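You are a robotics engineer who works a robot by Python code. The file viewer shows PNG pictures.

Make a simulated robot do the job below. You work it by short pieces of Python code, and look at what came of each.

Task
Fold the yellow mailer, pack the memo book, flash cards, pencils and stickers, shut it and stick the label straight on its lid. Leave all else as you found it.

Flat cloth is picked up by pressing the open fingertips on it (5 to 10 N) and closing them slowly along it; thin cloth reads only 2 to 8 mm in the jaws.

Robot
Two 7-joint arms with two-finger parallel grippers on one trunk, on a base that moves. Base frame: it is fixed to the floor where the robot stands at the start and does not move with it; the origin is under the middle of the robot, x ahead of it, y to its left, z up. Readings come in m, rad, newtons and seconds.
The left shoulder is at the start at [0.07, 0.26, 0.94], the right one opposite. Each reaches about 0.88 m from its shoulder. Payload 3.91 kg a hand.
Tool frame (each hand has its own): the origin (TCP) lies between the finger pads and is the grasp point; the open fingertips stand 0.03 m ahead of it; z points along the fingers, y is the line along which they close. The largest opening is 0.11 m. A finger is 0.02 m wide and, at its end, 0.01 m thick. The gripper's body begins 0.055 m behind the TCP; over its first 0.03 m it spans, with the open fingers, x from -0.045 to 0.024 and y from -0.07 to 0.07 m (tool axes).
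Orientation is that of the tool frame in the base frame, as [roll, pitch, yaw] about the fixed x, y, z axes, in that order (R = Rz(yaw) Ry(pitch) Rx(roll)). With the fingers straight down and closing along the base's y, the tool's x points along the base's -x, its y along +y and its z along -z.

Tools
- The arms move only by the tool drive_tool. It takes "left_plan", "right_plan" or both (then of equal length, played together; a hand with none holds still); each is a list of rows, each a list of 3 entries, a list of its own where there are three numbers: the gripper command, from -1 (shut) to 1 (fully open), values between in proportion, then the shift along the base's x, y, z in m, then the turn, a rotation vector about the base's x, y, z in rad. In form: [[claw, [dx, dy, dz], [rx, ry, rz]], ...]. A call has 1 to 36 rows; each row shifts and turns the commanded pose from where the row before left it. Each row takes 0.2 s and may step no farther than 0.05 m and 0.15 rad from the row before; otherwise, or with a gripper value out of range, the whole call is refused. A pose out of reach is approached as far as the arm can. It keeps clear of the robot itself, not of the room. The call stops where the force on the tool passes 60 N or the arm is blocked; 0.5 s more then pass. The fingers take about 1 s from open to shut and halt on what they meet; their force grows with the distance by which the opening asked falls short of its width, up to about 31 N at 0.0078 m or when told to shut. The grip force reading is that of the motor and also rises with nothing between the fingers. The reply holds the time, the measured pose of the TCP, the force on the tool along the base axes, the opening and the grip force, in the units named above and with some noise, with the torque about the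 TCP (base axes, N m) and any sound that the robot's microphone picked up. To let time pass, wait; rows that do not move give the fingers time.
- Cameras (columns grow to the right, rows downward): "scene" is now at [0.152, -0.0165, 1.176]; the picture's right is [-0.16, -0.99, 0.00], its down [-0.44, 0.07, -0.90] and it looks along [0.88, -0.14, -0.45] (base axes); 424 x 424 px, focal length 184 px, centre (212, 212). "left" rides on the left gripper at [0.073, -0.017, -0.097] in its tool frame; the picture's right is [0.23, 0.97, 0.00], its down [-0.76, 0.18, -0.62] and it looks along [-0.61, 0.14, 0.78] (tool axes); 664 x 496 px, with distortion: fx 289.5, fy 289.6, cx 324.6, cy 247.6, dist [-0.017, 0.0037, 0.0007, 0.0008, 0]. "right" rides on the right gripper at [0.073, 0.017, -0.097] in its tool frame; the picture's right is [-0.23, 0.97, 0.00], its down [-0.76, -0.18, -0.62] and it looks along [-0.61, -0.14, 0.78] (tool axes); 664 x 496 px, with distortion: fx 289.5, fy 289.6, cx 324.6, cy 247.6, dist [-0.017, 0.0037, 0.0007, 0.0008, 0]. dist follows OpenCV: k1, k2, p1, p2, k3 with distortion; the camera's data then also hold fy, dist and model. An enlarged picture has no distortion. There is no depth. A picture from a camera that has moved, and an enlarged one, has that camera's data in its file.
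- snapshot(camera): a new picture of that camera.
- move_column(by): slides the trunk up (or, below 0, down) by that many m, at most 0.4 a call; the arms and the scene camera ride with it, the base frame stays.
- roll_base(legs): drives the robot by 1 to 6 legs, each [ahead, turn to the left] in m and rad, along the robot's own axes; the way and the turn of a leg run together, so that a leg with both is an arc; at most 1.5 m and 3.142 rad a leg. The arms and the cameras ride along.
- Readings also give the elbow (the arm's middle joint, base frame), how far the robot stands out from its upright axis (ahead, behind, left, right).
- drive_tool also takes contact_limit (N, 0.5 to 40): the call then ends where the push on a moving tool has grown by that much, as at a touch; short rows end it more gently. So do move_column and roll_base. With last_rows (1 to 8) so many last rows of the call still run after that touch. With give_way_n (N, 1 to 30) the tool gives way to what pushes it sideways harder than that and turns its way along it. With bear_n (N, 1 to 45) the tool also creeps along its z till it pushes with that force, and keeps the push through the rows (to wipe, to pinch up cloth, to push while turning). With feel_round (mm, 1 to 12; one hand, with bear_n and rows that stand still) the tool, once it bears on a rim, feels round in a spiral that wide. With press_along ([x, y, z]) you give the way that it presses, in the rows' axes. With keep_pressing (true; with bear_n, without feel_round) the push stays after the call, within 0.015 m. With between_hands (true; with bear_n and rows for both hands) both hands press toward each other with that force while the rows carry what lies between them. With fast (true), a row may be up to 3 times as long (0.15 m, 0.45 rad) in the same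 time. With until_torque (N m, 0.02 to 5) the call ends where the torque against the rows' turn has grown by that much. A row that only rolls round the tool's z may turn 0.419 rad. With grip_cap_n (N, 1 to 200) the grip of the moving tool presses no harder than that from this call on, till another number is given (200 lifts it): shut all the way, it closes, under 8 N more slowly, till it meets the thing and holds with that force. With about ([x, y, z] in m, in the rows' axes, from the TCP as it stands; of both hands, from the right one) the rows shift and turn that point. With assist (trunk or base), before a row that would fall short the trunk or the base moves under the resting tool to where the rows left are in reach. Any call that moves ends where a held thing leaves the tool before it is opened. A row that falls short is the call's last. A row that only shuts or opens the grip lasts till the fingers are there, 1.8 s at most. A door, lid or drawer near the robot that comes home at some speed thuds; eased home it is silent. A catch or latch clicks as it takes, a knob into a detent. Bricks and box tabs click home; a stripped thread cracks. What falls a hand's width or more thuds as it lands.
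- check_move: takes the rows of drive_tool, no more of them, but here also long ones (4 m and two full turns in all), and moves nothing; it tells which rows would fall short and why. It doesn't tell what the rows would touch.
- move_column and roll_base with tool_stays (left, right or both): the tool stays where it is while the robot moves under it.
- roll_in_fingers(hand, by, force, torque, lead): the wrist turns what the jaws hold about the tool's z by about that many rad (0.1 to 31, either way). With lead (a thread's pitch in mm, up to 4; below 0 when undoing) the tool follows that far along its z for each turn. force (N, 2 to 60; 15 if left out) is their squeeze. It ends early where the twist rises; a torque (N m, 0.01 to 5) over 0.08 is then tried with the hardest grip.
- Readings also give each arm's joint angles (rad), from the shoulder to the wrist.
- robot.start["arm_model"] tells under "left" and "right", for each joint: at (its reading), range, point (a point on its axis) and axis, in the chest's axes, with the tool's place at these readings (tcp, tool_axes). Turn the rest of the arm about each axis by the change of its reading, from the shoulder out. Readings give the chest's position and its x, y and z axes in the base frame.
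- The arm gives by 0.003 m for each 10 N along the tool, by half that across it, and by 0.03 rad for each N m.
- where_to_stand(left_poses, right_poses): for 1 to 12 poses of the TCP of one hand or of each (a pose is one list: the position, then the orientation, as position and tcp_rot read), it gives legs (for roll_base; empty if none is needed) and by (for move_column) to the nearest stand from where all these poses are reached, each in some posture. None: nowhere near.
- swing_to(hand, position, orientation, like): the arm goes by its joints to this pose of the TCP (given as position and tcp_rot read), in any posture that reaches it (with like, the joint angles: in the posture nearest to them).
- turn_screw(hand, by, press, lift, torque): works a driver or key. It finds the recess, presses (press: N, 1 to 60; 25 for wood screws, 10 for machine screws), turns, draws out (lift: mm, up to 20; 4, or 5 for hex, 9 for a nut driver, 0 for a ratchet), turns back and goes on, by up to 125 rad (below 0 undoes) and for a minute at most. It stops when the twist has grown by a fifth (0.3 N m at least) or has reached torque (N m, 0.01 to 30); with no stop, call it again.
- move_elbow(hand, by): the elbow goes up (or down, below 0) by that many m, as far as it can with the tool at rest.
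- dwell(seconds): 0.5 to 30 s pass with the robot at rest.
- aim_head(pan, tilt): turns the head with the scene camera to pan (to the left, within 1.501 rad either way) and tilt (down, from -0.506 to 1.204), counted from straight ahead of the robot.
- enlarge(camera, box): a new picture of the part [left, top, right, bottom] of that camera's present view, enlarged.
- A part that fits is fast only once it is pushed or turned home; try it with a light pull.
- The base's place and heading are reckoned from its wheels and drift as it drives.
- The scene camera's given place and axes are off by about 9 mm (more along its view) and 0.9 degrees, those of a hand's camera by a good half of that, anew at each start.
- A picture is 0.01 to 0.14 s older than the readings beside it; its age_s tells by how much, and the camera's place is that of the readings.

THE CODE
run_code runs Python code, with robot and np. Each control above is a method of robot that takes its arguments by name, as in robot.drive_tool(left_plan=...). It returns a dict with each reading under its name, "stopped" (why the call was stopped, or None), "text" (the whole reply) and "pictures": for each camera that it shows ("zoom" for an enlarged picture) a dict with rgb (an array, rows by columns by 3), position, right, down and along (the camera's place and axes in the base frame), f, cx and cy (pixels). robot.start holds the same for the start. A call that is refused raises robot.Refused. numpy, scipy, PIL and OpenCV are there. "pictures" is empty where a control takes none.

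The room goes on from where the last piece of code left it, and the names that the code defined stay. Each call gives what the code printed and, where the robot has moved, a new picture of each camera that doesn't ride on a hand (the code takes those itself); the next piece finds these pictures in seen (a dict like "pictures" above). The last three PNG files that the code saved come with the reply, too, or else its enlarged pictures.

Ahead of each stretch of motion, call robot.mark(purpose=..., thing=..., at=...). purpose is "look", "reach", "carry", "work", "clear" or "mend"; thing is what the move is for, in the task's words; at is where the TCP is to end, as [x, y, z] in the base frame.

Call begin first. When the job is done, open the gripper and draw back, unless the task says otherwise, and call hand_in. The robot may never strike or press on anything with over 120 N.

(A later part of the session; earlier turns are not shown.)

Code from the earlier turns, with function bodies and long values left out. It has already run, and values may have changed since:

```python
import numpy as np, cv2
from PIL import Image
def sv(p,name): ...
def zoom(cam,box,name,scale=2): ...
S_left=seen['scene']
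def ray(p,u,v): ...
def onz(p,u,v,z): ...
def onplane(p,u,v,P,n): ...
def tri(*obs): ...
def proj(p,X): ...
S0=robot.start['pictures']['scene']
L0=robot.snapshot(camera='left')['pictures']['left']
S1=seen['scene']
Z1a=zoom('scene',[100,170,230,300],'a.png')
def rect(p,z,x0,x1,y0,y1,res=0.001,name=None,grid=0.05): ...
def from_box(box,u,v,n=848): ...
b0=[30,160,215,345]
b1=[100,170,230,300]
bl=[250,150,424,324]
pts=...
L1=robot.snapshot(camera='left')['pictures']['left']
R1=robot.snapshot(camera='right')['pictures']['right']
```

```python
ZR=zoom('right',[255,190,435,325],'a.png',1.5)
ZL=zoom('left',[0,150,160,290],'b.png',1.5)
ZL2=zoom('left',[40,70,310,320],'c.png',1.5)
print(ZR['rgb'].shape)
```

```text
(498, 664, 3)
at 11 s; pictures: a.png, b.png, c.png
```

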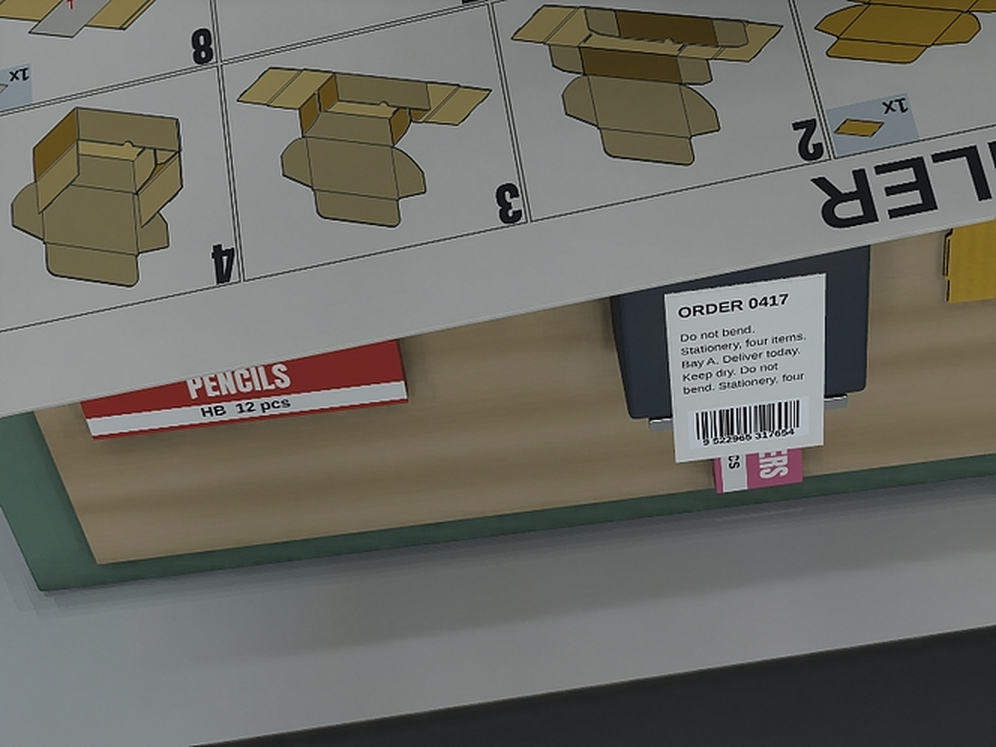

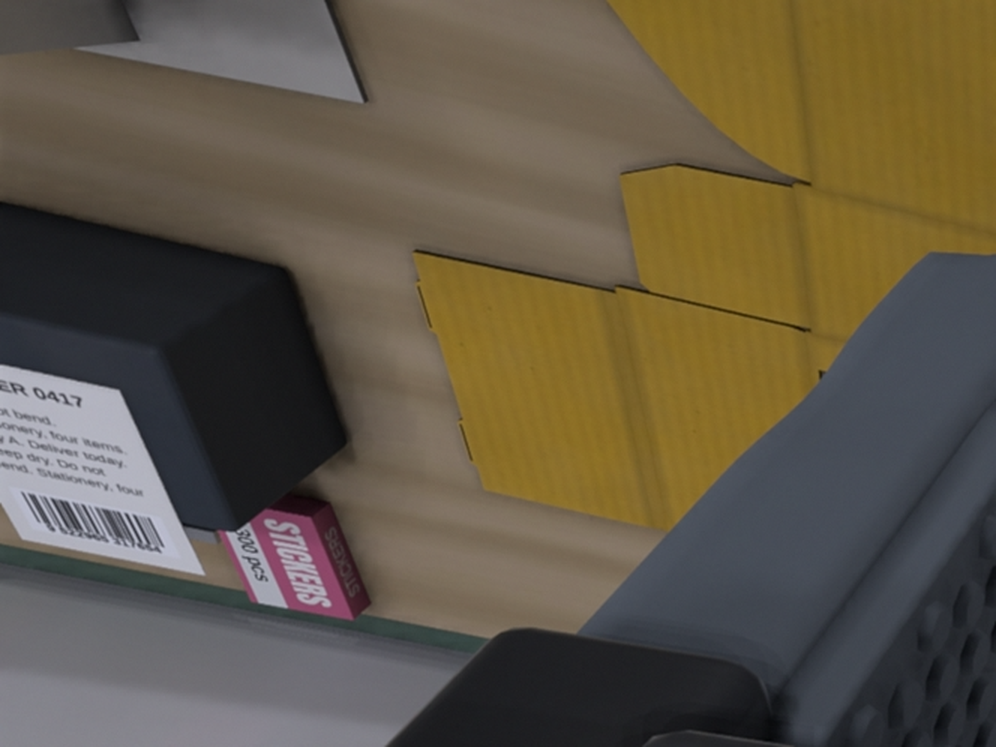

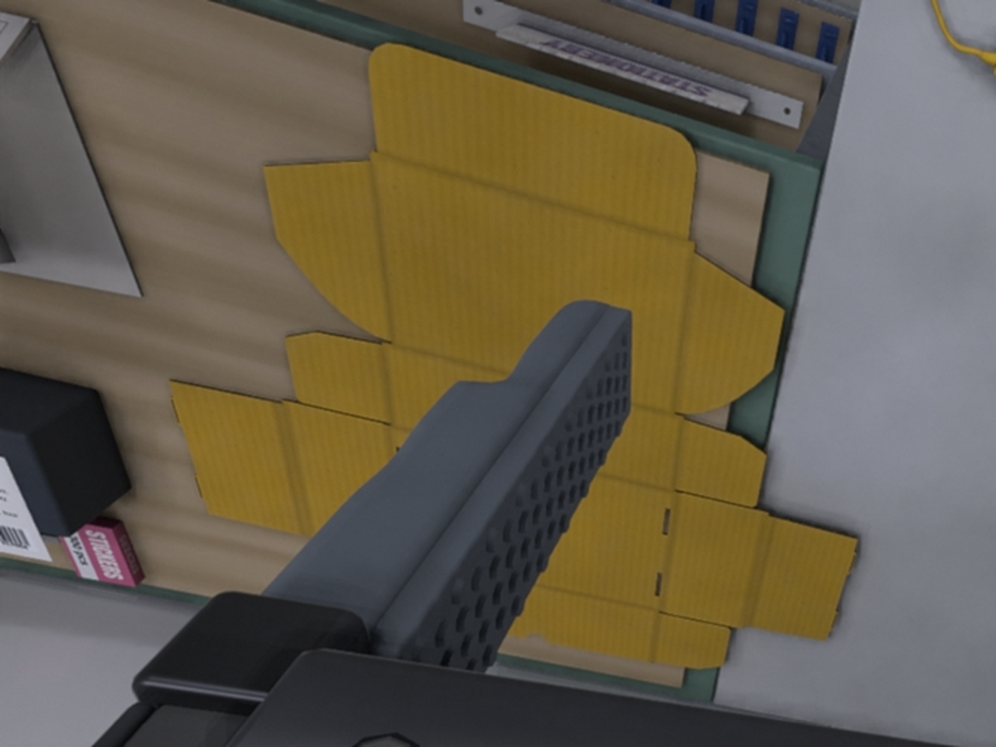

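```python
print('yellow plug',tri((L0,371,160),(L1,349,90)), tri((S1,59,304),(L0,371,160)))
print('blue plug',tri((L0,531,235),(L1,440,138)))
bb=[215,160,345,290]
def zz(p,u,v,s): return (p,u/s,v/s)
print('board top left',tri((S1,*from_box(bb,73,216)),(S0,206.5,159.5)))
print('board top right',tri((S1,*from_box(bb,763,184)),(R1,247,266)))
print('board bot left',onz(S1,*from_box(bb,82,684),0.812),'bot right',onz(S1,*from_box(bb,717,643),0.812), 'foot back left',onz(S1,*from_box(bb,50,462),0.812))
print('label corner near-left',tri(zz(ZR,825,274,1.5),zz(ZL,121,390,1.5)))
print('label corner far-left',tri(zz(ZR,823,445,1.5),zz(ZL,204,574,1.5)))
print('disp far-left top',tri(zz(ZR,864,389,1.5),zz(ZL,228,530,1.5)))
print('stickers far-left top',tri(zz(ZR,803,481,1.5),zz(ZL,354,618,1.5)))
print('disp near-left bottom',onz(ZL,287/1.5,267/1.5,0.81),'far-left bottom',onz(ZL,347/1.5,440/1.5,0.81))
print('pencils',onz(ZR,408/1.5,400/1.5,0.825),onz(ZR,90/1.5,437/1.5,0.825))
print('bench corners',onz(ZR,100/1.5,563/1.5,0.81),onz(ZR,42/1.5,588/1.5,0.805),onz(R1,180,112,0.805),onz(R1,200,115,0.81))
Z=zoom('scene',[140,280,284,424],'a.png')
print(robot.where_to_stand(left_poses=[[1.04,0.2,0.84,np.pi,0,np.pi]],right_poses=[])['text'])
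print(robot.where_to_stand(left_poses=[[0.9,0.25,0.84,np.pi,0,np.pi]],right_poses=[[0.9,0.1,0.84,np.pi,0,np.pi]])['text'])
```

```text
yellow plug (array([0.4206, 0.5281, 0.8237]), [0.001265803736211443, 0.0012658037362112537]) (array([0.43  , 0.5327, 0.8013]), [0.0007902495546865387, 0.0007902495546863437])
blue plug (array([0.466 , 0.7428, 0.8159]), [0.0016409142384014982, 0.0016409142384014581])
board top left (array([ 0.6988, -0.0882,  1.0733]), [0.000630614639990593, 0.0006306146399906337])
board top right (array([ 0.7079, -0.5104,  1.07  ]), [0.005190523942065966, 0.005190523942066092])
board bot left [ 0.5506 -0.0911  0.812 ] bot right [ 0.559  -0.5116  0.812 ] foot back left [ 0.7385 -0.0883  0.812 ]
label corner near-left (array([ 0.8599, -0.1787,  0.8788]), [0.001960754667054099, 0.0019607546670540998])
label corner far-left (array([ 0.9716, -0.1866,  0.8793]), [0.002274036503882533, 0.0022740365038825543])
disp far-left top (array([ 0.9377, -0.164 ,  0.8793]), [0.0019261920225856165, 0.0019261920225854612])
stickers far-left top (array([ 1.0599, -0.1904,  0.8172]), [0.002351461352347822, 0.0023514613523478857])
disp near-left bottom [ 0.8269 -0.1496  0.81  ] far-left bottom [ 0.9306 -0.1572  0.81  ]
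pencils [ 0.9423 -0.4001  0.825 ] [ 0.9287 -0.5814  0.825 ]
bench corners [ 1.0435 -0.6184  0.81  ] [ 1.0621 -0.6645  0.805 ] [ 0.4512 -0.6278  0.805 ] [ 0.4667 -0.5852  0.81  ]
legs: [[0.0, 0.464], [0.1677, 0.0], [0.0, -1.511]]
by: -0.2
legs: None
by: None
at 11 s; pictures: scene, a.png
```

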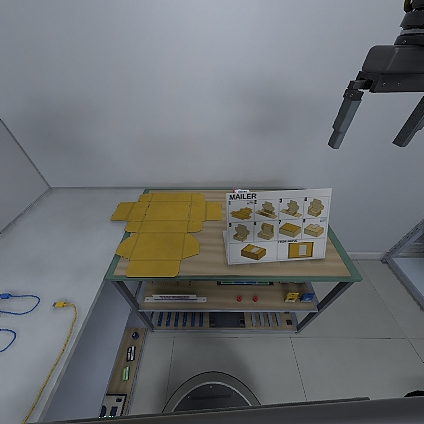

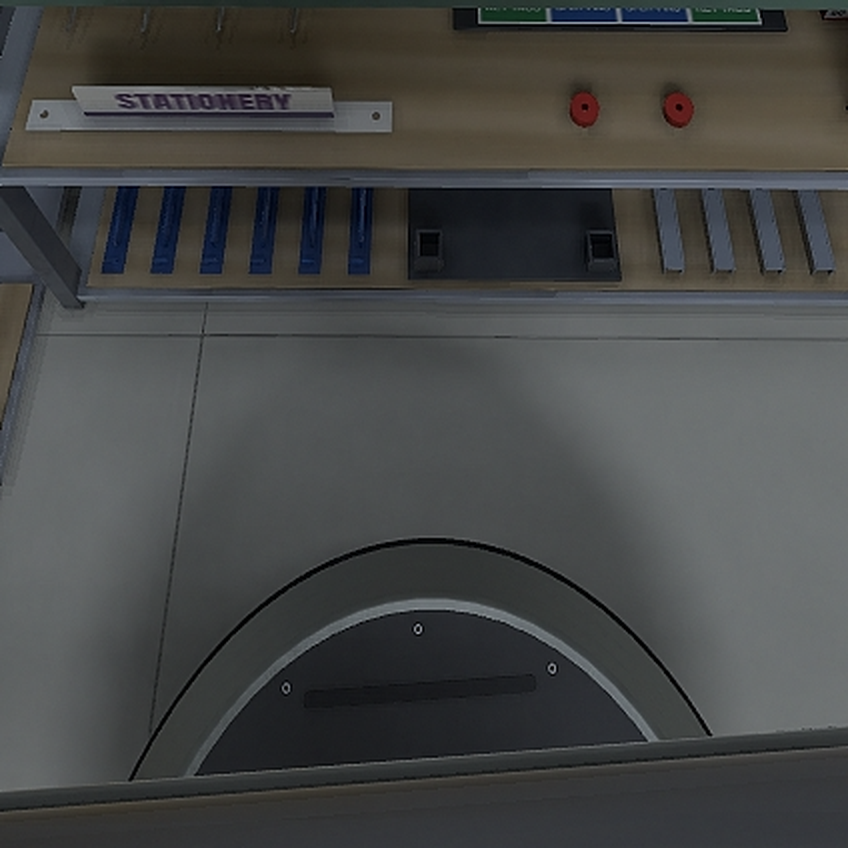

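```python
print('leg foot',onz(Z,80/2,307/2,0.0))
for z in (0.1,0.2,0.28): print(z,'base front',onz(Z,430/2,538/2,z),onz(Z,132/2,778/2,z),onz(Z,711/2,735/2,z))
b2=[70,270,220,420]
print('low shelf corner',tri((S0,*from_box(b2,207,832)),(Z,85/2,297/2)))
print('mid shelf sign hole',tri((S0,*from_box(b2,650,403)),(Z,375/2,116/2)))
from scipy.spatial.transform import Rotation as Rot
from scipy.optimize import least_squares
AM=robot.start['arm_model']
def fk(h,q):
    m=AM[h]; R=np.eye(3); t=np.zeros(3); pts=[]
    for i in range(7):
        a=np.array(m['axis'][i]); a=a/np.linalg.norm(a); p=np.array(m['point'][i])
        pts.append(R@p+t)
        Ri=Rot.from_rotvec(a*(q[i]-m['at'][i])).as_matrix()
        t=R@(p-Ri@p)+t; R=R@Ri
    return R@np.array(m['tcp'])+t, R@np.array(m['tool_axes']).T, np.array(pts)
def eul(e): return Rot.from_euler('xyz',e).as_matrix()
def toe(R): return Rot.from_matrix(R).as_euler('xyz')
r=robot.dwell if False else None
for h,q in (('left',[-0.138, 2.522, 0.218, 1.772, -1.292, 0.909, 2.091]),('right',[2.794, 0.449, -2.347, 1.705, -1.456, 1.009, 2.44])):
    p,R,pts=fk(h,q); print(p+[0.0005,0.0005,1.2906],toe(R)); print(pts)
print(robot.where_to_stand(left_poses=[[0.75,0.25,0.84,np.pi,0,np.pi]],right_poses=[[0.75,0.1,0.84,np.pi,0,np.pi]])['text'])
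print(robot.where_to_stand(left_poses=[[0.83,0.25,0.84,np.pi,0,np.pi]],right_poses=[[0.8,0.1,0.84,np.pi,0,np.pi]])['text'])
```

```text
leg foot [0.5343 0.3848 0.    ]
0.1 base front [ 0.2929 -0.0186  0.1   ] [0.1473 0.2499 0.1   ] [ 0.1467 -0.2608  0.1   ]
0.2 base front [ 0.2821 -0.0176  0.2   ] [0.1469 0.2317 0.2   ] [ 0.1464 -0.2424  0.2   ]
0.28 base front [ 0.2735 -0.0168  0.28  ] [0.1466 0.2171 0.28  ] [ 0.1461 -0.2278  0.28  ]
low shelf corner (array([0.5163, 0.3556, 0.1006]), [0.0013978109873190065, 0.0013978109873192205])
mid shelf sign hole (array([0.5604, 0.019 , 0.4451]), [0.000624312890547212, 0.0006243128905472089])
[0.4013 0.4775 1.3426] [-3.1412 -0.0019 -3.1405]
[[0.0699 0.1877 0.0001]
 [0.0699 0.2601 0.0001]
 [0.0826 0.3261 0.0916]
 [0.1428 0.4743 0.305 ]
 [0.3709 0.4239 0.2898]
 [0.4012 0.477  0.242 ]
 [0.4011 0.477  0.187 ]]
[ 0.439  -0.296   1.3936] [-3.1413  0.0003  3.1401]
[[ 0.0699 -0.1879  0.0001]
 [ 0.0699 -0.2602  0.0001]
 [ 0.1047 -0.3095  0.0963]
 [ 0.2096 -0.4046  0.3222]
 [ 0.3884 -0.2539  0.3343]
 [ 0.4386 -0.2964  0.293 ]
 [ 0.4386 -0.2964  0.238 ]]
legs: [[0.0, 0.464], [0.1677, 0.0], [0.0, -0.464]]
by: -0.2
legs: [[0.0, 0.464], [0.1677, 0.0], [0.0, -0.464]]
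by: -0.2
at 11 s; pictures: scene
```

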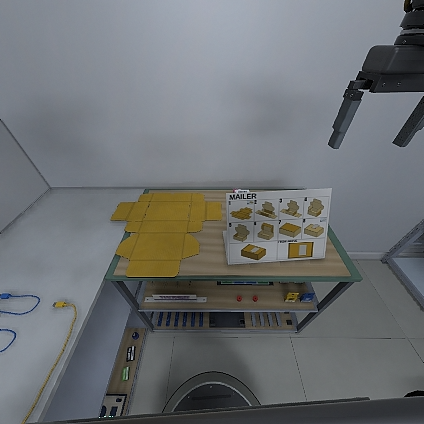

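```python
def Rz(a): return Rot.from_rotvec([0,0,a]).as_matrix()
def Rv(v): return Rot.from_rotvec(np.array(v,float)).as_matrix()
def U(v): v=np.array(v,float); return v/np.linalg.norm(v)
def frame(z,x=None,y=None):
    z=U(z)
    if x is not None:
        x=np.array(x,float); x=U(x-(x@z)*z); y=np.cross(z,x)
    else:
        y=np.array(y,float); y=U(y-(y@z)*z); x=np.cross(y,z)
    return np.stack([x,y,z],1)
def ik(h,P,R,q0,stand,w=0.02):
    # stand=(x,y,heading,chest z)
    Rb=Rz(stand[2]); tb=np.array([stand[0],stand[1],stand[3]])
    Pl=Rb.T@(np.array(P)-tb); Rl=Rb.T@R
    rg=np.array(AM[h]['range']); lo=rg[:,0]+0.03; hi=rg[:,1]-0.03
    q0=np.clip(q0,lo+1e-4,hi-1e-4)
    def f(q):
        p,Rr,_=fk(h,q)
        return np.r_[(p-Pl)*10,Rot.from_matrix(Rr@Rl.T).as_rotvec()*2,w*(q-q0)]
    s=least_squares(f,q0,bounds=(lo,hi),max_nfev=60)
    p,Rr,pts=fk(h,s.x)
    return s.x,np.linalg.norm(p-Pl),Rot.from_matrix(Rr@Rl.T).magnitude(),pts@Rb.T+tb
# blank outline in (u,v) about the floor's centre
half=[(0.158,0),(0.158,0.175),(0.148,0.19),(0.081,0.19),(0.078,0.2),(0.075,0.292),(-0.075,0.292),(-0.078,0.2),(-0.081,0.19),(-0.15,0.19),(-0.159,0.12),(-0.2,0.17),(-0.235,0.185),(-0.285,0.185),(-0.31,0.111),(-0.37,0.107),(-0.388,0.09),(-0.388,0)]
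OUT=np.array(half+[(u,-v) for u,v in half[::-1]])
FA=np.array([0.899,0.1935]); thA=-0.044
def blank_xy(F,th): return OUT@Rz(th)[:2,:2].T+F
FC=np.array([0.62,0.10]); thC=-np.pi/2-0.057
def pathF(s):
    mid=np.array([0.80,0.30])
    return (1-s)**2*FA+2*s*(1-s)*mid+s*s*FC
im=np.full((900,1100,3),255,np.uint8)
def px(P): P=np.atleast_2d(P); return np.stack([(0.8-P[:,1])*1000,(1.15-P[:,0])*1000],1).astype(np.int32)
for poly in ([(0.55,-0.091),(0.7385,-0.088),(0.745,-0.3),(0.555,-0.3)],[(0.827,-0.15),(0.935,-0.157),(0.93,-0.28),(0.82,-0.27)],[(1.13,0.8),(1.09,-0.3)],[(0.516,0.40),(0.476,-0.3)],[(0.41,0.51),(0.435,0.51),(0.435,0.55),(0.41,0.55)],[(0.25,0.418),(1.11,0.368)]):
    cv2.polylines(im,[px(np.array(poly))],True,(0,0,0),2)
for s in np.linspace(0,1,11):
    th=thA+(thC-thA)*min(1,s*1.15)
    cv2.polylines(im,[px(blank_xy(pathF(s),th))],True,(int(255*s),100,int(255*(1-s))),1)
Image.fromarray(im).save('a.png')
```

```text
at 11 s; pictures: a.png
```

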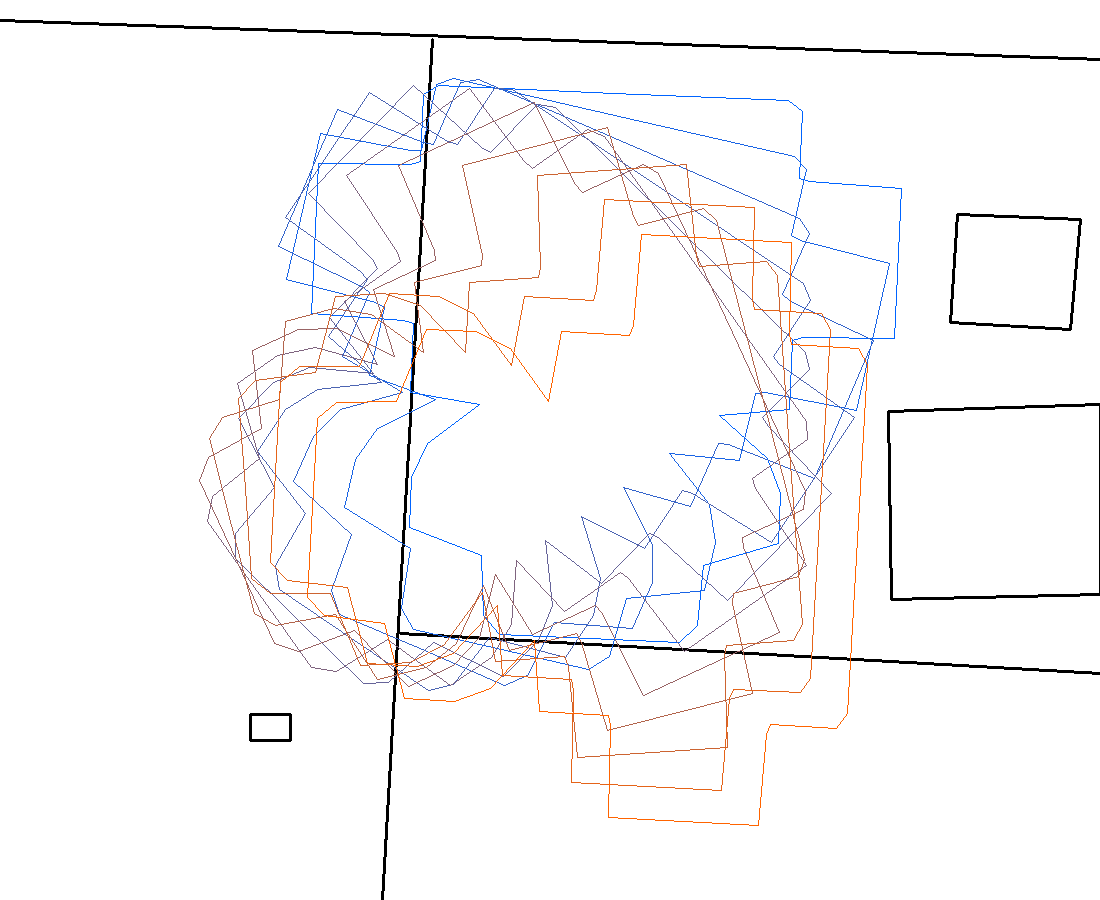

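```python
ZT=0.812
def B3(F,th,u,v,z): 
    return np.r_[np.array(F)+Rz(th)[:2,:2]@[u,v],z]
def seq_ik(h,poses,q0,stand,n=6,verbose=True):
    q=np.array(q0); out=[]; worst=0
    for k,(P,R) in enumerate(poses):
        if k>0:
            P0,R0_=poses[k-1]; rv=Rot.from_matrix(R@R0_.T).as_rotvec()
            for s in np.linspace(0,1,n+1)[1:]:
                q,ep,er,pts=ik(h,P0+(P-P0)*s,Rv(rv*s)@R0_,q,stand); worst=max(worst,ep+0.1*er)
        else: q,ep,er,pts=ik(h,P,R,q,stand)
        if verbose: print(h,k,'err %.3f %.2f'%(ep,er),'q',np.round(q,2),'elbow',np.round(pts[3],2),'wrist',np.round(pts[5],2))
    return q,worst
qL=np.array([-0.138, 2.522, 0.218, 1.772, -1.292, 0.909, 2.091]); qR=np.array([2.794, 0.449, -2.347, 1.705, -1.456, 1.009, 2.44])
def cur(h,q,stand):
    p,R,_=fk(h,q); Rb=Rz(stand[2]); return Rb@p+[stand[0],stand[1],stand[3]],Rb@R
def about(P,R,C,axis,a):
    M=Rv(U(axis)*a); return np.array(C)+M@(np.array(P)-C), M@R
ex=Rz(-0.057)@[1,0,0]; ey=Rz(-0.057)@[0,1,0]; ez=np.array([0,0,1.])
for stand in [(0.08,0.08,-0.057,1.15),(0.09,0.015,0.25,1.15)]:
    print(stand)
    Rd0=frame([0,0,-1],x=-ex); Rd1=Rz(-np.pi/2)@Rd0
    Pp=B3(FC,thC,-0.13,-0.165,ZT); Rp=frame(Rz(-0.26)@ex,x=ey); C=B3(FC,thC,-0.078,0,ZT)
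    poses=[cur('left',qL,stand),(B3(FA,thA,-0.12,0,ZT+0.03),Rd0),(B3(FC,thC,-0.12,0,ZT+0.03),Rd1),(Pp+[-0.05,0,0.1],Rp),(Pp,Rp),about(Pp,Rp,C,ex,1.0),about(Pp,Rp,C,ex,2.0)]
    print(seq_ik('left',poses,qL,stand)[1])
    Pp=B3(FC,thC,0.13,-0.165,ZT); Rp=frame(Rz(0.5)@ex,x=-ey); C=B3(FC,thC,0.078,0,ZT)
    poses=[cur('right',qR,stand),(Pp+[-0.05,-0.05,0.1],Rp),(Pp,Rp),about(Pp,Rp,C,ex,-1.0),about(Pp,Rp,C,ex,-2.0)]
    print(seq_ik('right',poses,qR,stand)[1])
```

```text
(0.08, 0.08, -0.057, 1.15)
left 0 err 0.000 0.00 q [-0.14  2.52  0.22  1.77 -1.29  0.91  2.09] elbow [0.25 0.55 1.45] wrist [0.51 0.53 1.39]
left 1 err 0.135 0.46 q [-1.12  2.54  0.74  1.75 -0.51  0.14  2.73] elbow [0.48 0.52 1.27] wrist [0.65 0.35 1.08]
left 2 err 0.073 0.29 q [-1.12  2.54  0.77  2.   -0.65  0.07  1.31] elbow [0.48 0.52 1.27] wrist [0.58 0.32 1.07]
left 3 err 0.021 0.10 q [-0.71  0.14 -0.25  2.48  0.01 -0.09 -1.63] elbow [-0.06  0.39  0.85] wrist [0.24 0.29 0.87]
left 4 err 0.000 0.00 q [-0.58  0.14 -0.21  2.24 -0.01 -0.07 -1.57] elbow [-0.01  0.39  0.82] wrist [0.28 0.3  0.81]
left 5 err 0.000 0.00 q [-0.59 -0.15 -0.23  2.48  0.03 -0.57 -2.82] elbow [-0.02  0.28  0.82] wrist [0.28 0.25 0.9 ]
left 6 err 0.049 0.49 q [-0.27 -0.37  0.33  2.48 -1.06 -0.9  -2.97] elbow [0.09 0.21 0.8 ] wrist [0.34 0.27 0.92]
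0.18159057452039837
right 0 err 0.000 0.00 q [ 2.8   0.44 -2.36  1.71 -1.44  1.02  2.45] elbow [ 0.26 -0.33  1.47] wrist [ 0.5  -0.24  1.44]
right 1 err 0.094 0.23 q [ 1.07  0.42 -1.82  2.48 -1.44 -1.98  1.35] elbow [ 0.44 -0.33  0.97] wrist [ 0.31 -0.11  0.92]
right 2 err 0.025 0.31 q [ 1.04  0.33 -1.91  2.38 -1.44 -1.98  1.43] elbow [ 0.44 -0.3   0.96] wrist [ 0.3  -0.09  0.89]
right 3 err 0.000 0.00 q [ 0.66  0.34 -1.39  2.46 -1.08 -1.97 -0.3 ] elbow [ 0.36 -0.3   0.86] wrist [ 0.28 -0.04  0.93]
right 4 err 0.027 0.34 q [ 0.16 -0.07 -0.66  2.37 -1.44 -1.98 -1.68] elbow [ 0.22 -0.14  0.78] wrist [0.31 0.02 0.96]
0.1860361005366286
(0.09, 0.015, 0.25, 1.15)
left 0 err 0.000 0.00 q [-0.14  2.52  0.22  1.77 -1.29  0.91  2.09] elbow [0.11 0.51 1.45] wrist [0.36 0.58 1.39]
left 1 err 0.225 0.63 q [-1.12  2.54  0.84  1.85 -0.42  0.07  2.53] elbow [0.34 0.55 1.27] wrist [0.54 0.4  1.1 ]
left 2 err 0.137 0.47 q [-1.12  2.54  0.83  2.02 -0.54  0.05  1.06] elbow [0.34 0.55 1.27] wrist [0.5  0.38 1.08]
left 3 err 0.090 0.52 q [-1.12  2.32  0.03  2.48  0.9  -0.22 -0.44] elbow [0.26 0.61 1.23] wrist [0.32 0.43 1.02]
left 4 err 0.121 0.65 q [-1.12  2.54  0.12  2.44  0.73 -0.54 -0.11] elbow [0.33 0.56 1.26] wrist [0.35 0.39 1.02]
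left 5 err 0.097 0.50 q [-1.12  2.54  0.38  2.48  0.38 -0.79 -0.76] elbow [0.33 0.56 1.26] wrist [0.36 0.34 1.04]
left 6 err 0.133 0.60 q [-1.12  2.54  0.56  2.48  0.1  -0.87 -1.45] elbow [0.33 0.55 1.27] wrist [0.36 0.33 1.05]
0.2882644642879851
right 0 err 0.000 0.00 q [ 2.8   0.44 -2.36  1.71 -1.44  1.02  2.45] elbow [ 0.39 -0.32  1.47] wrist [ 0.59 -0.16  1.44]
right 1 err 0.171 0.77 q [ 1.9  -0.37 -2.54  2.48 -1.44 -1.02  2.86] elbow [0.51 0.01 1.24] wrist [ 0.42 -0.04  1.01]
right 2 err 0.036 0.39 q [ 0.64  0.5  -1.43  2.48 -1.44 -1.98  1.07] elbow [ 0.47 -0.32  0.87] wrist [ 0.33 -0.1   0.9 ]
right 3 err 0.032 0.12 q [ 0.19  0.21 -0.77  2.48 -1.44 -1.98 -0.43] elbow [ 0.32 -0.25  0.79] wrist [ 0.32 -0.04  0.93]
right 4 err 0.042 0.48 q [ 0.01 -0.13 -0.39  2.48 -1.44 -1.98 -1.77] elbow [ 0.24 -0.15  0.78] wrist [ 0.33 -0.01  0.97]
0.24728423277996264
at 11 s; pictures: none, as the robot has not moved
```

```python
def axes_at(h,q):
    m=AM[h]; R=np.eye(3); out=[]
    for i in range(7):
        a=U(m['axis'][i]); out.append(R@a); R=R@Rv(a*(q[i]-m['at'][i]))
    return np.array(out)
for h in ('left','right'):
    p,R,pts=fk(h,np.zeros(7)); print(h,p); print(R); print(np.c_[pts,axes_at(h,np.zeros(7))])
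import time
rng=np.random.default_rng(0)
def allsol(h,P,R,stand,n=40):
    rg=np.array(AM[h]['range']); S=[]
    for i in range(n):
        q0=rg[:,0]+(rg[:,1]-rg[:,0])*rng.uniform(0.1,0.9,7)
        q,ep,er,pts=ik(h,P,R,q0,stand,w=0.001)
        if ep<0.002 and er<0.02:
            m=np.min(np.minimum(q-rg[:,0],rg[:,1]-q)); S.append((m,q,pts))
    S.sort(key=lambda s:-s[0]); return S
t=time.time()
stand=(0.08,0.08,-0.057,1.2)
for m,q,pts in allsol('left',B3(FA,thA,-0.16,0,ZT+0.03),frame([0,0,-1],x=-ex),stand)[:12]: print(round(m,2),np.round(q,2),np.round(pts[3],2))
print(time.time()-t)
```

```text
left [ 0.0699  0.2603 -0.8779]
[[-1. -0.  0.]
 [-0.  1. -0.]
 [-0. -0. -1.]]
[[ 0.0699  0.1877  0.0001  0.     -1.     -0.0001]
 [ 0.0699  0.2601  0.0001  1.     -0.     -0.    ]
 [ 0.0699  0.2601 -0.1134  0.0001  0.0001  1.    ]
 [ 0.1009  0.2601 -0.3783  0.0001 -1.     -0.    ]
 [ 0.0699  0.2601 -0.6103  1.      0.     -0.0001]
 [ 0.07    0.2602 -0.6879 -0.     -1.      0.0001]
 [ 0.07    0.2602 -0.7429 -0.      0.      1.    ]]
right [ 0.0701 -0.2602 -0.8781]
[[-1.     -0.      0.0001]
 [-0.      1.      0.0001]
 [-0.0001  0.0001 -1.    ]]
[[ 0.0699 -0.1879  0.0001  0.     -1.     -0.0001]
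 [ 0.0699 -0.2602  0.0001 -1.     -0.     -0.0002]
 [ 0.07   -0.2602 -0.1134  0.0002  0.0001 -1.    ]
 [ 0.101  -0.2602 -0.3783  0.     -1.     -0.0002]
 [ 0.0702 -0.2602 -0.6105 -1.     -0.     -0.0002]
 [ 0.0701 -0.2601 -0.6881 -0.     -1.     -0.0002]
 [ 0.0701 -0.2602 -0.7431  0.0001  0.0001 -1.    ]]
0.26 [ 1.55  0.09 -2.02  0.84 -1.21  0.28  2.38] [0.54 0.32 1.18]
0.23 [ 1.53  0.09 -1.98  0.83 -1.23  0.25  2.36] [0.54 0.32 1.17]
0.1 [ 1.46  0.09 -1.75  0.73 -1.37  0.07  2.22] [0.54 0.32 1.15]
0.08 [ 0.78 -0.11 -0.2   1.13  0.19 -1.93  0.04] [0.45 0.27 0.96]
0.08 [ 0.8  -0.09 -0.29  1.11  0.43 -1.93 -0.13] [0.45 0.28 0.96]
0.07 [ 0.81 -0.09 -0.33  1.09  0.52 -1.94 -0.2 ] [0.45 0.28 0.96]
0.04 [ 0.89 -0.09 -0.5   0.94  1.02 -1.96 -0.59] [0.47 0.27 0.98]
0.04 [ 0.97 -0.16  0.36  0.73 -1.36 -1.97  1.26] [0.49 0.27 1.01]
0.03 [ 1.42  0.09 -1.59  0.67 -1.43 -0.06  2.15] [0.54 0.32 1.14]
0.03 [ 1.42  0.09 -1.58  0.66 -1.44 -0.07  2.14] [0.54 0.32 1.14]
0.03 [ 1.42  0.09 -1.58  0.66 -1.44 -0.07  2.14] [0.54 0.32 1.14]
0.03 [ 1.42  0.09 -1.58  0.66 -1.44 -0.07  2.14] [0.54 0.32 1.14]
4.461368560791016
at 11 s; pictures: none, as the robot has not moved
```

```python
# fast FK with Jacobian
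_M={}
for h in ('left','right'):
    m=AM[h]; _M[h]=(np.array([U(a) for a in m['axis']]),np.array(m['point']),np.array(m['at']),np.array(m['tcp']),np.array(m['tool_axes']).T,np.array(m['range']))
def rod(a,t):
    K=np.array([[0,-a[2],a[1]],[a[2],0,-a[0]],[-a[1],a[0],0]]); return np.eye(3)+np.sin(t)*K+(1-np.cos(t))*K@K
def fkj(h,q):
    A,Pn,at,tcp,TA,rg=_M[h]; R=np.eye(3); t=np.zeros(3); pts=np.zeros((7,3)); ax=np.zeros((7,3))
    for i in range(7):
        pts[i]=R@Pn[i]+t; ax[i]=R@A[i]; Ri=rod(A[i],q[i]-at[i]); t=R@(Pn[i]-Ri@Pn[i])+t; R=R@Ri
    p=R@tcp+t; J=np.r_[np.cross(ax,p-pts).T,ax.T]
    return p,R@TA,pts,J
def logR(R): return cv2.Rodrigues(R)[0].ravel()
def ik2(h,P,R,q0,stand,it=40,k=0.05):
    Rb=Rz(stand[2]); tb=np.array([stand[0],stand[1],stand[3]]); Pl=Rb.T@(np.array(P)-tb); Rl=Rb.T@R
    rg=_M[h][5]; q=np.array(q0,float); mid=rg.mean(1); hw=(rg[:,1]-rg[:,0])/2
    W=np.array([1,1,1,.3,.3,.3])
    for i in range(it):
        p,Rr,pts,J=fkj(h,q); e=np.r_[Pl-p,logR(Rl@Rr.T)]*W; J=J*W[:,None]
        s=(q-mid)/hw; g=-s**7/hw
        free=np.ones(7)
        for _ in range(2):
            Jf=J*free; Ji=Jf.T@np.linalg.inv(Jf@Jf.T+1e-5*np.eye(6))
            dq=Ji@e+(np.eye(7)-Ji@Jf)@(g*free)*k*(i<it-6)*4
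            bad=((q+dq>rg[:,1]-0.02)&(dq>0))|((q+dq<rg[:,0]+0.02)&(dq<0))
            if not bad.any() or _==1: break
            free=free*(~(bad&(np.abs(s)>1-0.03/hw)))
        n=np.abs(dq).max()
        if n>0.15: dq*=0.15/n
        q=np.clip(q+dq,rg[:,0]+0.02,rg[:,1]-0.02)
    p,Rr,pts,J=fkj(h,q)
    return q,np.linalg.norm(p-Pl),np.linalg.norm(logR(Rl@Rr.T)),pts@Rb.T+tb
def margin(h,q): rg=_M[h][5]; return np.min(np.minimum(q-rg[:,0],rg[:,1]-q))
def seq(h,poses,q0,stand,n=6,verbose=True):
    q=np.array(q0,float); worst=0; mm=9; Q=[]
    for k,(P,R) in enumerate(poses):
        if k>0:
            P0,R0_=poses[k-1]; rv=logR(R@R0_.T)
            for s in np.linspace(0,1,n+1)[1:]:
                q,ep,er,pts=ik2(h,P0+(P-P0)*s,Rv(rv*s)@R0_,q,stand,it=16); worst=max(worst,ep+0.1*er); mm=min(mm,margin(h,q))
        else: q,ep,er,pts=ik2(h,P,R,q,stand,it=80); worst=ep+0.1*er
        Q.append(q)
        if verbose: print(h,k,'err %.3f %.2f m %.2f'%(ep,er,margin(h,q)),'q',np.round(q,2),'elbow',np.round(pts[3],2),'wrist',np.round(pts[5],2))
    if verbose: print('worst %.4f margin %.2f'%(worst,mm))
    return Q,worst,mm
qn=np.array([0.7,0.5,-0.8,1.3,-0.5,-1.0,0.5])
for stand in [(0.08,0.08,-0.057,1.25),(0.05,0.08,-0.057,1.2),(0.10,0.015,0.25,1.25)]:
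    print(stand)
    Rd0=frame([0,0,-1],x=-ex); Rd1=Rz(-np.pi/2)@Rd0
    Pp=B3(FC,thC,-0.13,-0.165,ZT); Rp=frame(Rz(-0.26)@ex,x=ey); C=B3(FC,thC,-0.078,0,ZT)
    poses=[(B3(FA,thA,-0.16,0,ZT+0.03),Rd0),(B3(FC,thC,-0.16,0,ZT+0.03),Rd1),(Pp+[-0.05,0,0.1],Rp),(Pp,Rp),about(Pp,Rp,C,ex,1.0),about(Pp,Rp,C,ex,2.0)]
    seq('left',poses,qn,stand)
    Pp=B3(FC,thC,0.13,-0.165,ZT); Rp=frame(Rz(0.5)@ex,x=-ey); C=B3(FC,thC,0.078,0,ZT)
    poses=[(Pp+[-0.05,-0.05,0.1],Rp),(Pp,Rp),about(Pp,Rp,C,ex,-1.0),about(Pp,Rp,C,ex,-2.0)]
    seq('right',poses,qn*[1,1,1,1,1,-0.5,-2],stand)
print('rack', onz(S_left,178,185,0.805), onz(L1,487,155,0.81),onz(L1,592,250,0.81))
P=onz(S_left,178,185,0.805); print(onplane(S_left,173,108,P,[0,1,0]))
```

```text
(0.08, 0.08, -0.057, 1.25)
left 0 err 0.000 0.00 m 0.27 q [ 0.86 -0.1   0.1   0.8  -1.   -1.74  1.01] elbow [0.47 0.28 1.03] wrist [0.74 0.2  1.03]
left 1 err 0.014 0.07 m 0.02 q [ 0.4  -0.02 -0.15  1.62  0.11 -1.99 -1.46] elbow [0.34 0.31 0.91] wrist [0.63 0.26 1.02]
left 2 err 0.000 0.00 m 0.23 q [-0.69  0.27 -0.37  2.29  0.19  0.02 -1.61] elbow [-0.04  0.44  0.95] wrist [0.23 0.3  0.91]
left 3 err 0.000 0.00 m 0.62 q [-0.48  0.29 -0.45  1.89  0.28  0.22 -1.48] elbow [0.03 0.44 0.91] wrist [0.28 0.3  0.81]
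left 4 err 0.000 0.00 m 0.34 q [-0.44  0.28 -0.66  2.17  0.59 -0.25 -2.66] elbow [0.03 0.43 0.91] wrist [0.28 0.25 0.9 ]
left 5 err 0.093 0.31 m 0.02 q [ 0.25  0.4  -1.68  1.67  1.45 -0.34 -2.98] elbow [0.26 0.45 0.9 ] wrist [0.32 0.22 0.81]
worst 0.1241 margin 0.02
right 0 err 0.000 0.00 m 0.24 q [-0.46  0.54 -0.73  2.27  0.38 -0.02 -1.53] elbow [-0.   -0.35  0.94] wrist [ 0.23 -0.15  0.91]
right 1 err 0.000 0.00 m 0.67 q [-0.27  0.37 -0.82  1.84  0.38  0.15 -1.46] elbow [ 0.05 -0.29  0.9 ] wrist [ 0.28 -0.1   0.81]
right 2 err 0.000 0.00 m 0.16 q [-0.25  0.17 -0.96  2.17  0.82 -0.58 -2.84] elbow [ 0.06 -0.22  0.88] wrist [ 0.28 -0.04  0.93]
right 3 err 0.124 0.31 m 0.02 q [ 0.61  0.07 -1.92  1.52  1.45 -1.15 -2.98] elbow [ 0.34 -0.19  0.93] wrist [0.38 0.05 0.88]
worst 0.1549 margin 0.02
(0.05, 0.08, -0.057, 1.2)
left 0 err 0.000 0.00 m 0.32 q [ 1.06 -0.07  0.08  0.57 -1.09 -1.69  1.11] elbow [0.48 0.29 1.04] wrist [0.74 0.2  1.03]
left 1 err 0.072 0.04 m 0.02 q [ 0.81 -0.14  0.47  0.95 -1.45 -1.99 -0.4 ] elbow [0.42 0.28 0.96] wrist [0.68 0.25 0.98]
left 2 err 0.000 0.00 m 0.09 q [-0.6   0.27 -0.38  2.42  0.2  -0.2  -1.61] elbow [-0.04  0.44  0.88] wrist [0.23 0.3  0.91]
left 3 err 0.000 0.00 m 0.48 q [-0.43  0.31 -0.43  2.04  0.26  0.03 -1.48] elbow [0.01 0.45 0.86] wrist [0.28 0.3  0.81]
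left 4 err 0.000 0.00 m 0.22 q [-0.39  0.2  -0.58  2.29  0.52 -0.45 -2.74] elbow [0.02 0.4  0.84] wrist [0.28 0.25 0.9 ]
left 5 err 0.101 0.35 m 0.02 q [ 0.56  0.52 -1.87  1.91  1.45 -0.63 -2.98] elbow [0.32 0.49 0.9 ] wrist [0.35 0.24 0.84]
worst 0.1361 margin 0.02
right 0 err 0.000 0.00 m 0.11 q [-0.4   0.5  -0.64  2.4   0.29 -0.23 -1.52] elbow [-0.01 -0.34  0.88] wrist [ 0.23 -0.15  0.91]
right 1 err 0.000 0.00 m 0.53 q [-0.24  0.35 -0.74  1.98  0.3  -0.02 -1.49] elbow [ 0.03 -0.29  0.84] wrist [ 0.28 -0.1   0.81]
right 2 err 0.001 0.00 m 0.02 q [ 0.19  0.24 -1.41  2.26  1.45 -0.76 -2.98] elbow [ 0.18 -0.25  0.83] wrist [ 0.28 -0.04  0.93]
right 3 err 0.034 0.15 m 0.02 q [ 1.15  0.03 -2.12  2.    0.14 -1.99 -1.54] elbow [ 0.44 -0.19  1.03] wrist [0.32 0.08 0.94]
worst 0.1354 margin 0.02
(0.1, 0.015, 0.25, 1.25)
left 0 err 0.000 0.00 m 0.13 q [ 1.04 -0.27 -0.22  0.41 -0.52 -1.46  0.55] elbow [0.45 0.26 1.09] wrist [0.74 0.2  1.03]
left 1 err 0.000 0.00 m 0.03 q [ 0.56 -0.26  0.04  1.34 -0.63 -1.98 -1.18] elbow [0.34 0.25 0.96] wrist [0.63 0.26 1.03]
left 2 err 0.103 0.52 m 0.02 q [ 0.03 -0.12 -0.72  2.49  1.45 -1.32 -2.98] elbow [0.15 0.23 0.88] wrist [0.33 0.24 1.06]
left 3 err 0.132 0.60 m 0.02 q [-0.03 -0.08 -0.7   2.49  1.45 -1.32 -2.98] elbow [0.13 0.24 0.87] wrist [0.32 0.25 1.05]
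left 4 err 0.000 0.00 m 0.42 q [ 0.22  0.61 -1.52  2.09  1.   -0.4  -2.35] elbow [0.13 0.49 0.93] wrist [0.28 0.25 0.9 ]
left 5 err 0.067 0.22 m 0.02 q [ 0.61  0.39 -2.09  1.8   1.45 -0.58 -2.98] elbow [0.26 0.45 0.95] wrist [0.32 0.21 0.86]
worst 0.1913 margin 0.02
right 0 err 0.000 0.00 m 0.22 q [-0.65  0.44 -0.87  2.29  0.72  0.17 -1.75] elbow [ 0.08 -0.4   0.96] wrist [ 0.23 -0.15  0.91]
right 1 err 0.000 0.00 m 0.65 q [-0.4   0.32 -0.91  1.87  0.76  0.23 -1.53] elbow [ 0.13 -0.34  0.9 ] wrist [ 0.28 -0.1   0.81]
right 2 err 0.000 0.00 m 0.02 q [-0.37  0.08 -1.01  2.19  1.14 -0.35 -2.98] elbow [ 0.12 -0.25  0.89] wrist [ 0.28 -0.04  0.93]
right 3 err 0.174 0.33 m 0.02 q [-0.07 -0.38 -0.7   0.72  1.45  0.33 -2.98] elbow [ 0.19 -0.07  0.91] wrist [0.3  0.07 0.72]
worst 0.2071 margin 0.02
rack [0.4673 0.8668 0.805 ] [0.4756 0.8657 0.81  ] [0.6504 1.3113 0.81  ]
[0.4802 0.8668 1.1361]
at 11 s; pictures: none, as the robot has not moved
```

```python
for stand in [(0.08,0.08,-0.057,1.29),(0.10,0.08,-0.057,1.34),(0.10,0.015,0.2,1.32),(0.08,0.0,0.0,1.32)]:
    print(stand)
    Rd0=frame([0,0,-1],x=-ex); Rd1=Rz(-np.pi/2)@Rd0
    Pp=B3(FC,thC,-0.13,-0.165,ZT); Rp=frame(Rz(-0.55)@ex,x=-ey); C=B3(FC,thC,-0.078,0,ZT)
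    Rd0=Rz(np.pi/2)@Rd0; Rd1=Rz(np.pi/2)@Rd1
    poses=[(B3(FA,thA,-0.2,0,ZT+0.03),Rd0),(B3(FC,thC,-0.2,0,ZT+0.03),Rd1),(Pp+[-0.05,0,0.1],Rp),(Pp,Rp),about(Pp,Rp,C,ex,1.0),about(Pp,Rp,C,ex,2.0)]
    seq('left',poses,qn,stand)
    Pp=B3(FC,thC,0.13,-0.165,ZT); Rp=frame(Rz(0.7)@ex,x=ey); C=B3(FC,thC,0.078,0,ZT)
    poses=[(Pp+[-0.05,-0.05,0.1],Rp),(Pp,Rp),about(Pp,Rp,C,ex,-1.0),about(Pp,Rp,C,ex,-2.0)]
    seq('right',poses,qn*[1,1,1,1,1,-0.5,2],stand)
```

```text
(0.08, 0.08, -0.057, 1.29)
left 0 err 0.000 0.00 m 0.22 q [ 0.61 -0.1  -0.23  1.16  0.26 -1.78  1.57] elbow [0.4  0.28 1.  ] wrist [0.7  0.2  1.03]
left 1 err 0.000 0.00 m 0.06 q [ 0.38 -0.06  0.11  1.55 -0.28 -1.94  0.18] elbow [0.33 0.31 0.95] wrist [0.63 0.3  1.03]
left 2 err 0.034 0.61 m 0.02 q [-0.2  -0.38  0.03  2.49  1.45 -1.98 -0.55] elbow [0.12 0.2  0.94] wrist [0.32 0.33 1.03]
left 3 err 0.123 0.57 m 0.02 q [-0.04 -0.38  0.19  2.41  1.45 -1.98 -0.67] elbow [0.17 0.2  0.94] wrist [0.35 0.35 1.03]
left 4 err 0.072 0.26 m 0.02 q [-0.15 -0.38 -0.09  2.49  1.45 -1.6  -1.29] elbow [0.13 0.19 0.94] wrist [0.34 0.3  1.05]
left 5 err 0.000 0.00 m 0.27 q [-0.34 -0.13 -0.81  2.    1.14 -0.33 -0.93] elbow [0.06 0.27 0.93] wrist [0.29 0.13 0.95]
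worst 0.1792 margin 0.02
right 0 err 0.000 0.00 m 0.39 q [-0.48  0.53 -0.5   2.12 -0.    0.13  1.75] elbow [-0.   -0.36  0.98] wrist [ 0.25 -0.18  0.91]
right 1 err 0.000 0.00 m 0.75 q [-0.27  0.35 -0.62  1.69 -0.01  0.31  1.68] elbow [ 0.06 -0.29  0.93] wrist [ 0.3  -0.13  0.81]
right 2 err 0.000 0.00 m 0.39 q [-0.28  0.18 -0.76  2.13  0.46 -0.76  0.5 ] elbow [ 0.05 -0.22  0.92] wrist [ 0.3  -0.05  0.96]
right 3 err 0.000 0.00 m 0.02 q [-0.22 -0.38 -0.95  1.72  1.43 -0.31 -1.  ] elbow [ 0.09 -0.02  0.95] wrist [0.31 0.11 0.97]
worst 0.0000 margin 0.02
(0.1, 0.08, -0.057, 1.34)
left 0 err 0.000 0.00 m 0.30 q [ 0.53 -0.11 -0.22  1.13  0.24 -1.67  1.57] elbow [0.4  0.28 1.03] wrist [0.7  0.2  1.03]
left 1 err 0.000 0.00 m 0.18 q [ 0.31 -0.06  0.14  1.5  -0.42 -1.82  0.29] elbow [0.33 0.31 0.99] wrist [0.63 0.3  1.03]
left 2 err 0.062 0.64 m 0.02 q [-0.23 -0.38  0.06  2.49  1.45 -1.99 -0.61] elbow [0.13 0.2  0.99] wrist [0.32 0.33 1.08]
left 3 err 0.134 0.66 m 0.02 q [-0.06 -0.38  0.25  2.3   1.45 -1.99 -0.76] elbow [0.19 0.2  0.98] wrist [0.38 0.36 1.06]
left 4 err 0.094 0.35 m 0.02 q [-0.16 -0.38  0.03  2.42  1.45 -1.71 -1.38] elbow [0.15 0.2  0.99] wrist [0.36 0.32 1.08]
left 5 err 0.000 0.00 m 0.31 q [-0.38 -0.09 -0.8   1.85  1.07 -0.25 -0.73] elbow [0.06 0.29 0.98] wrist [0.29 0.13 0.95]
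worst 0.2003 margin 0.02
right 0 err 0.000 0.00 m 0.55 q [-0.5   0.5  -0.52  1.96 -0.    0.29  1.7 ] elbow [ 0.01 -0.34  1.03] wrist [ 0.25 -0.18  0.91]
right 1 err 0.000 0.00 m 0.71 q [-0.27  0.31 -0.63  1.5  -0.01  0.48  1.65] elbow [ 0.08 -0.28  0.98] wrist [ 0.3  -0.13  0.81]
right 2 err 0.000 0.00 m 0.52 q [-0.31  0.22 -0.8   1.99  0.45 -0.59  0.6 ] elbow [ 0.06 -0.24  0.98] wrist [ 0.3  -0.05  0.96]
right 3 err 0.000 0.00 m 0.04 q [-0.29 -0.36 -0.89  1.6   1.28 -0.24 -0.82] elbow [ 0.08 -0.02  1.  ] wrist [0.31 0.11 0.97]
worst 0.0000 margin 0.04
(0.1, 0.015, 0.2, 1.32)
left 0 err 0.000 0.00 m 0.17 q [ 0.71 -0.23 -0.26  0.83  0.01 -1.57  1.65] elbow [0.39 0.24 1.06] wrist [0.7  0.2  1.03]
left 1 err 0.000 0.00 m 0.22 q [ 0.55 -0.12  0.12  1.17 -0.88 -1.78  0.57] elbow [0.34 0.29 1.01] wrist [0.63 0.3  1.03]
left 2 err 0.078 0.51 m 0.02 q [-0.15 -0.38 -0.05  2.49  1.45 -1.99 -0.63] elbow [0.12 0.14 0.97] wrist [0.29 0.3  1.08]
left 3 err 0.109 0.64 m 0.02 q [ 0.01 -0.38  0.14  2.18  1.45 -1.99 -0.83] elbow [0.18 0.16 0.97] wrist [0.35 0.34 1.03]
left 4 err 0.073 0.27 m 0.02 q [-0.02 -0.38  0.19  2.21  1.45 -1.99 -1.67] elbow [0.17 0.16 0.97] wrist [0.33 0.34 1.03]
left 5 err 0.000 0.00 m 0.45 q [-0.26  0.04 -0.91  1.92  1.   -0.44 -0.75] elbow [0.04 0.26 0.95] wrist [0.29 0.13 0.95]
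worst 0.1726 margin 0.02
right 0 err 0.000 0.00 m 0.45 q [-0.64  0.44 -0.61  2.06  0.3   0.28  1.59] elbow [ 0.06 -0.41  1.02] wrist [ 0.25 -0.18  0.91]
right 1 err 0.000 0.00 m 0.69 q [-0.38  0.29 -0.69  1.61  0.33  0.42  1.67] elbow [ 0.12 -0.34  0.97] wrist [ 0.3  -0.13  0.81]
right 2 err 0.000 0.00 m 0.46 q [-0.39  0.12 -0.84  2.06  0.8  -0.54  0.41] elbow [ 0.1  -0.27  0.96] wrist [ 0.3  -0.05  0.96]
right 3 err 0.012 0.05 m 0.02 q [-0.26 -0.38 -0.87  1.63  1.45 -0.2  -0.77] elbow [ 0.12 -0.08  0.98] wrist [0.31 0.09 0.96]
worst 0.0173 margin 0.02
(0.08, 0.0, 0.0, 1.32)
left 0 err 0.000 0.00 m 0.32 q [ 0.61 -0.06 -0.12  1.08  0.15 -1.69  1.5 ] elbow [0.39 0.23 1.03] wrist [0.7  0.2  1.03]
left 1 err 0.000 0.00 m 0.17 q [ 0.43 -0.03  0.29  1.39 -0.55 -1.84  0.23] elbow [0.33 0.26 0.99] wrist [0.63 0.3  1.03]
left 2 err 0.073 0.57 m 0.02 q [-0.13 -0.38  0.17  2.49  1.45 -1.99 -0.62] elbow [0.14 0.12 0.97] wrist [0.31 0.29 1.07]
left 3 err 0.076 0.32 m 0.02 q [ 0.72 -0.38  1.78  1.5   0.91 -1.99 -1.57] elbow [0.38 0.15 1.04] wrist [0.39 0.37 0.86]
left 4 err 0.044 0.00 m 0.02 q [ 1.06 -0.38  2.55  1.98  0.14 -1.99 -2.21] elbow [0.45 0.14 1.12] wrist [0.3  0.32 0.92]
left 5 err 0.154 0.31 m 0.02 q [ 1.29 -0.38  2.55  2.32  0.35 -1.78 -2.98] elbow [0.49 0.14 1.2 ] wrist [0.3  0.31 1.02]
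worst 0.1849 margin 0.02
right 0 err 0.000 0.00 m 0.51 q [-0.46  0.36 -0.62  2.01  0.07  0.14  1.58] elbow [ 0.01 -0.38  0.99] wrist [ 0.25 -0.18  0.91]
right 1 err 0.000 0.00 m 0.60 q [-0.24  0.2  -0.7   1.52  0.08  0.36  1.59] elbow [ 0.08 -0.31  0.95] wrist [ 0.3  -0.13  0.81]
right 2 err 0.000 0.00 m 0.45 q [-0.24  0.05 -0.92  1.93  0.68 -0.62  0.42] elbow [ 0.08 -0.25  0.95] wrist [ 0.3  -0.05  0.96]
right 3 err 0.018 0.08 m 0.02 q [-0.13 -0.38 -1.05  1.44  1.45 -0.33 -0.7 ] elbow [ 0.12 -0.09  0.98] wrist [0.3  0.08 0.96]
worst 0.0255 margin 0.02
at 11 s; pictures: none, as the robot has not moved
```

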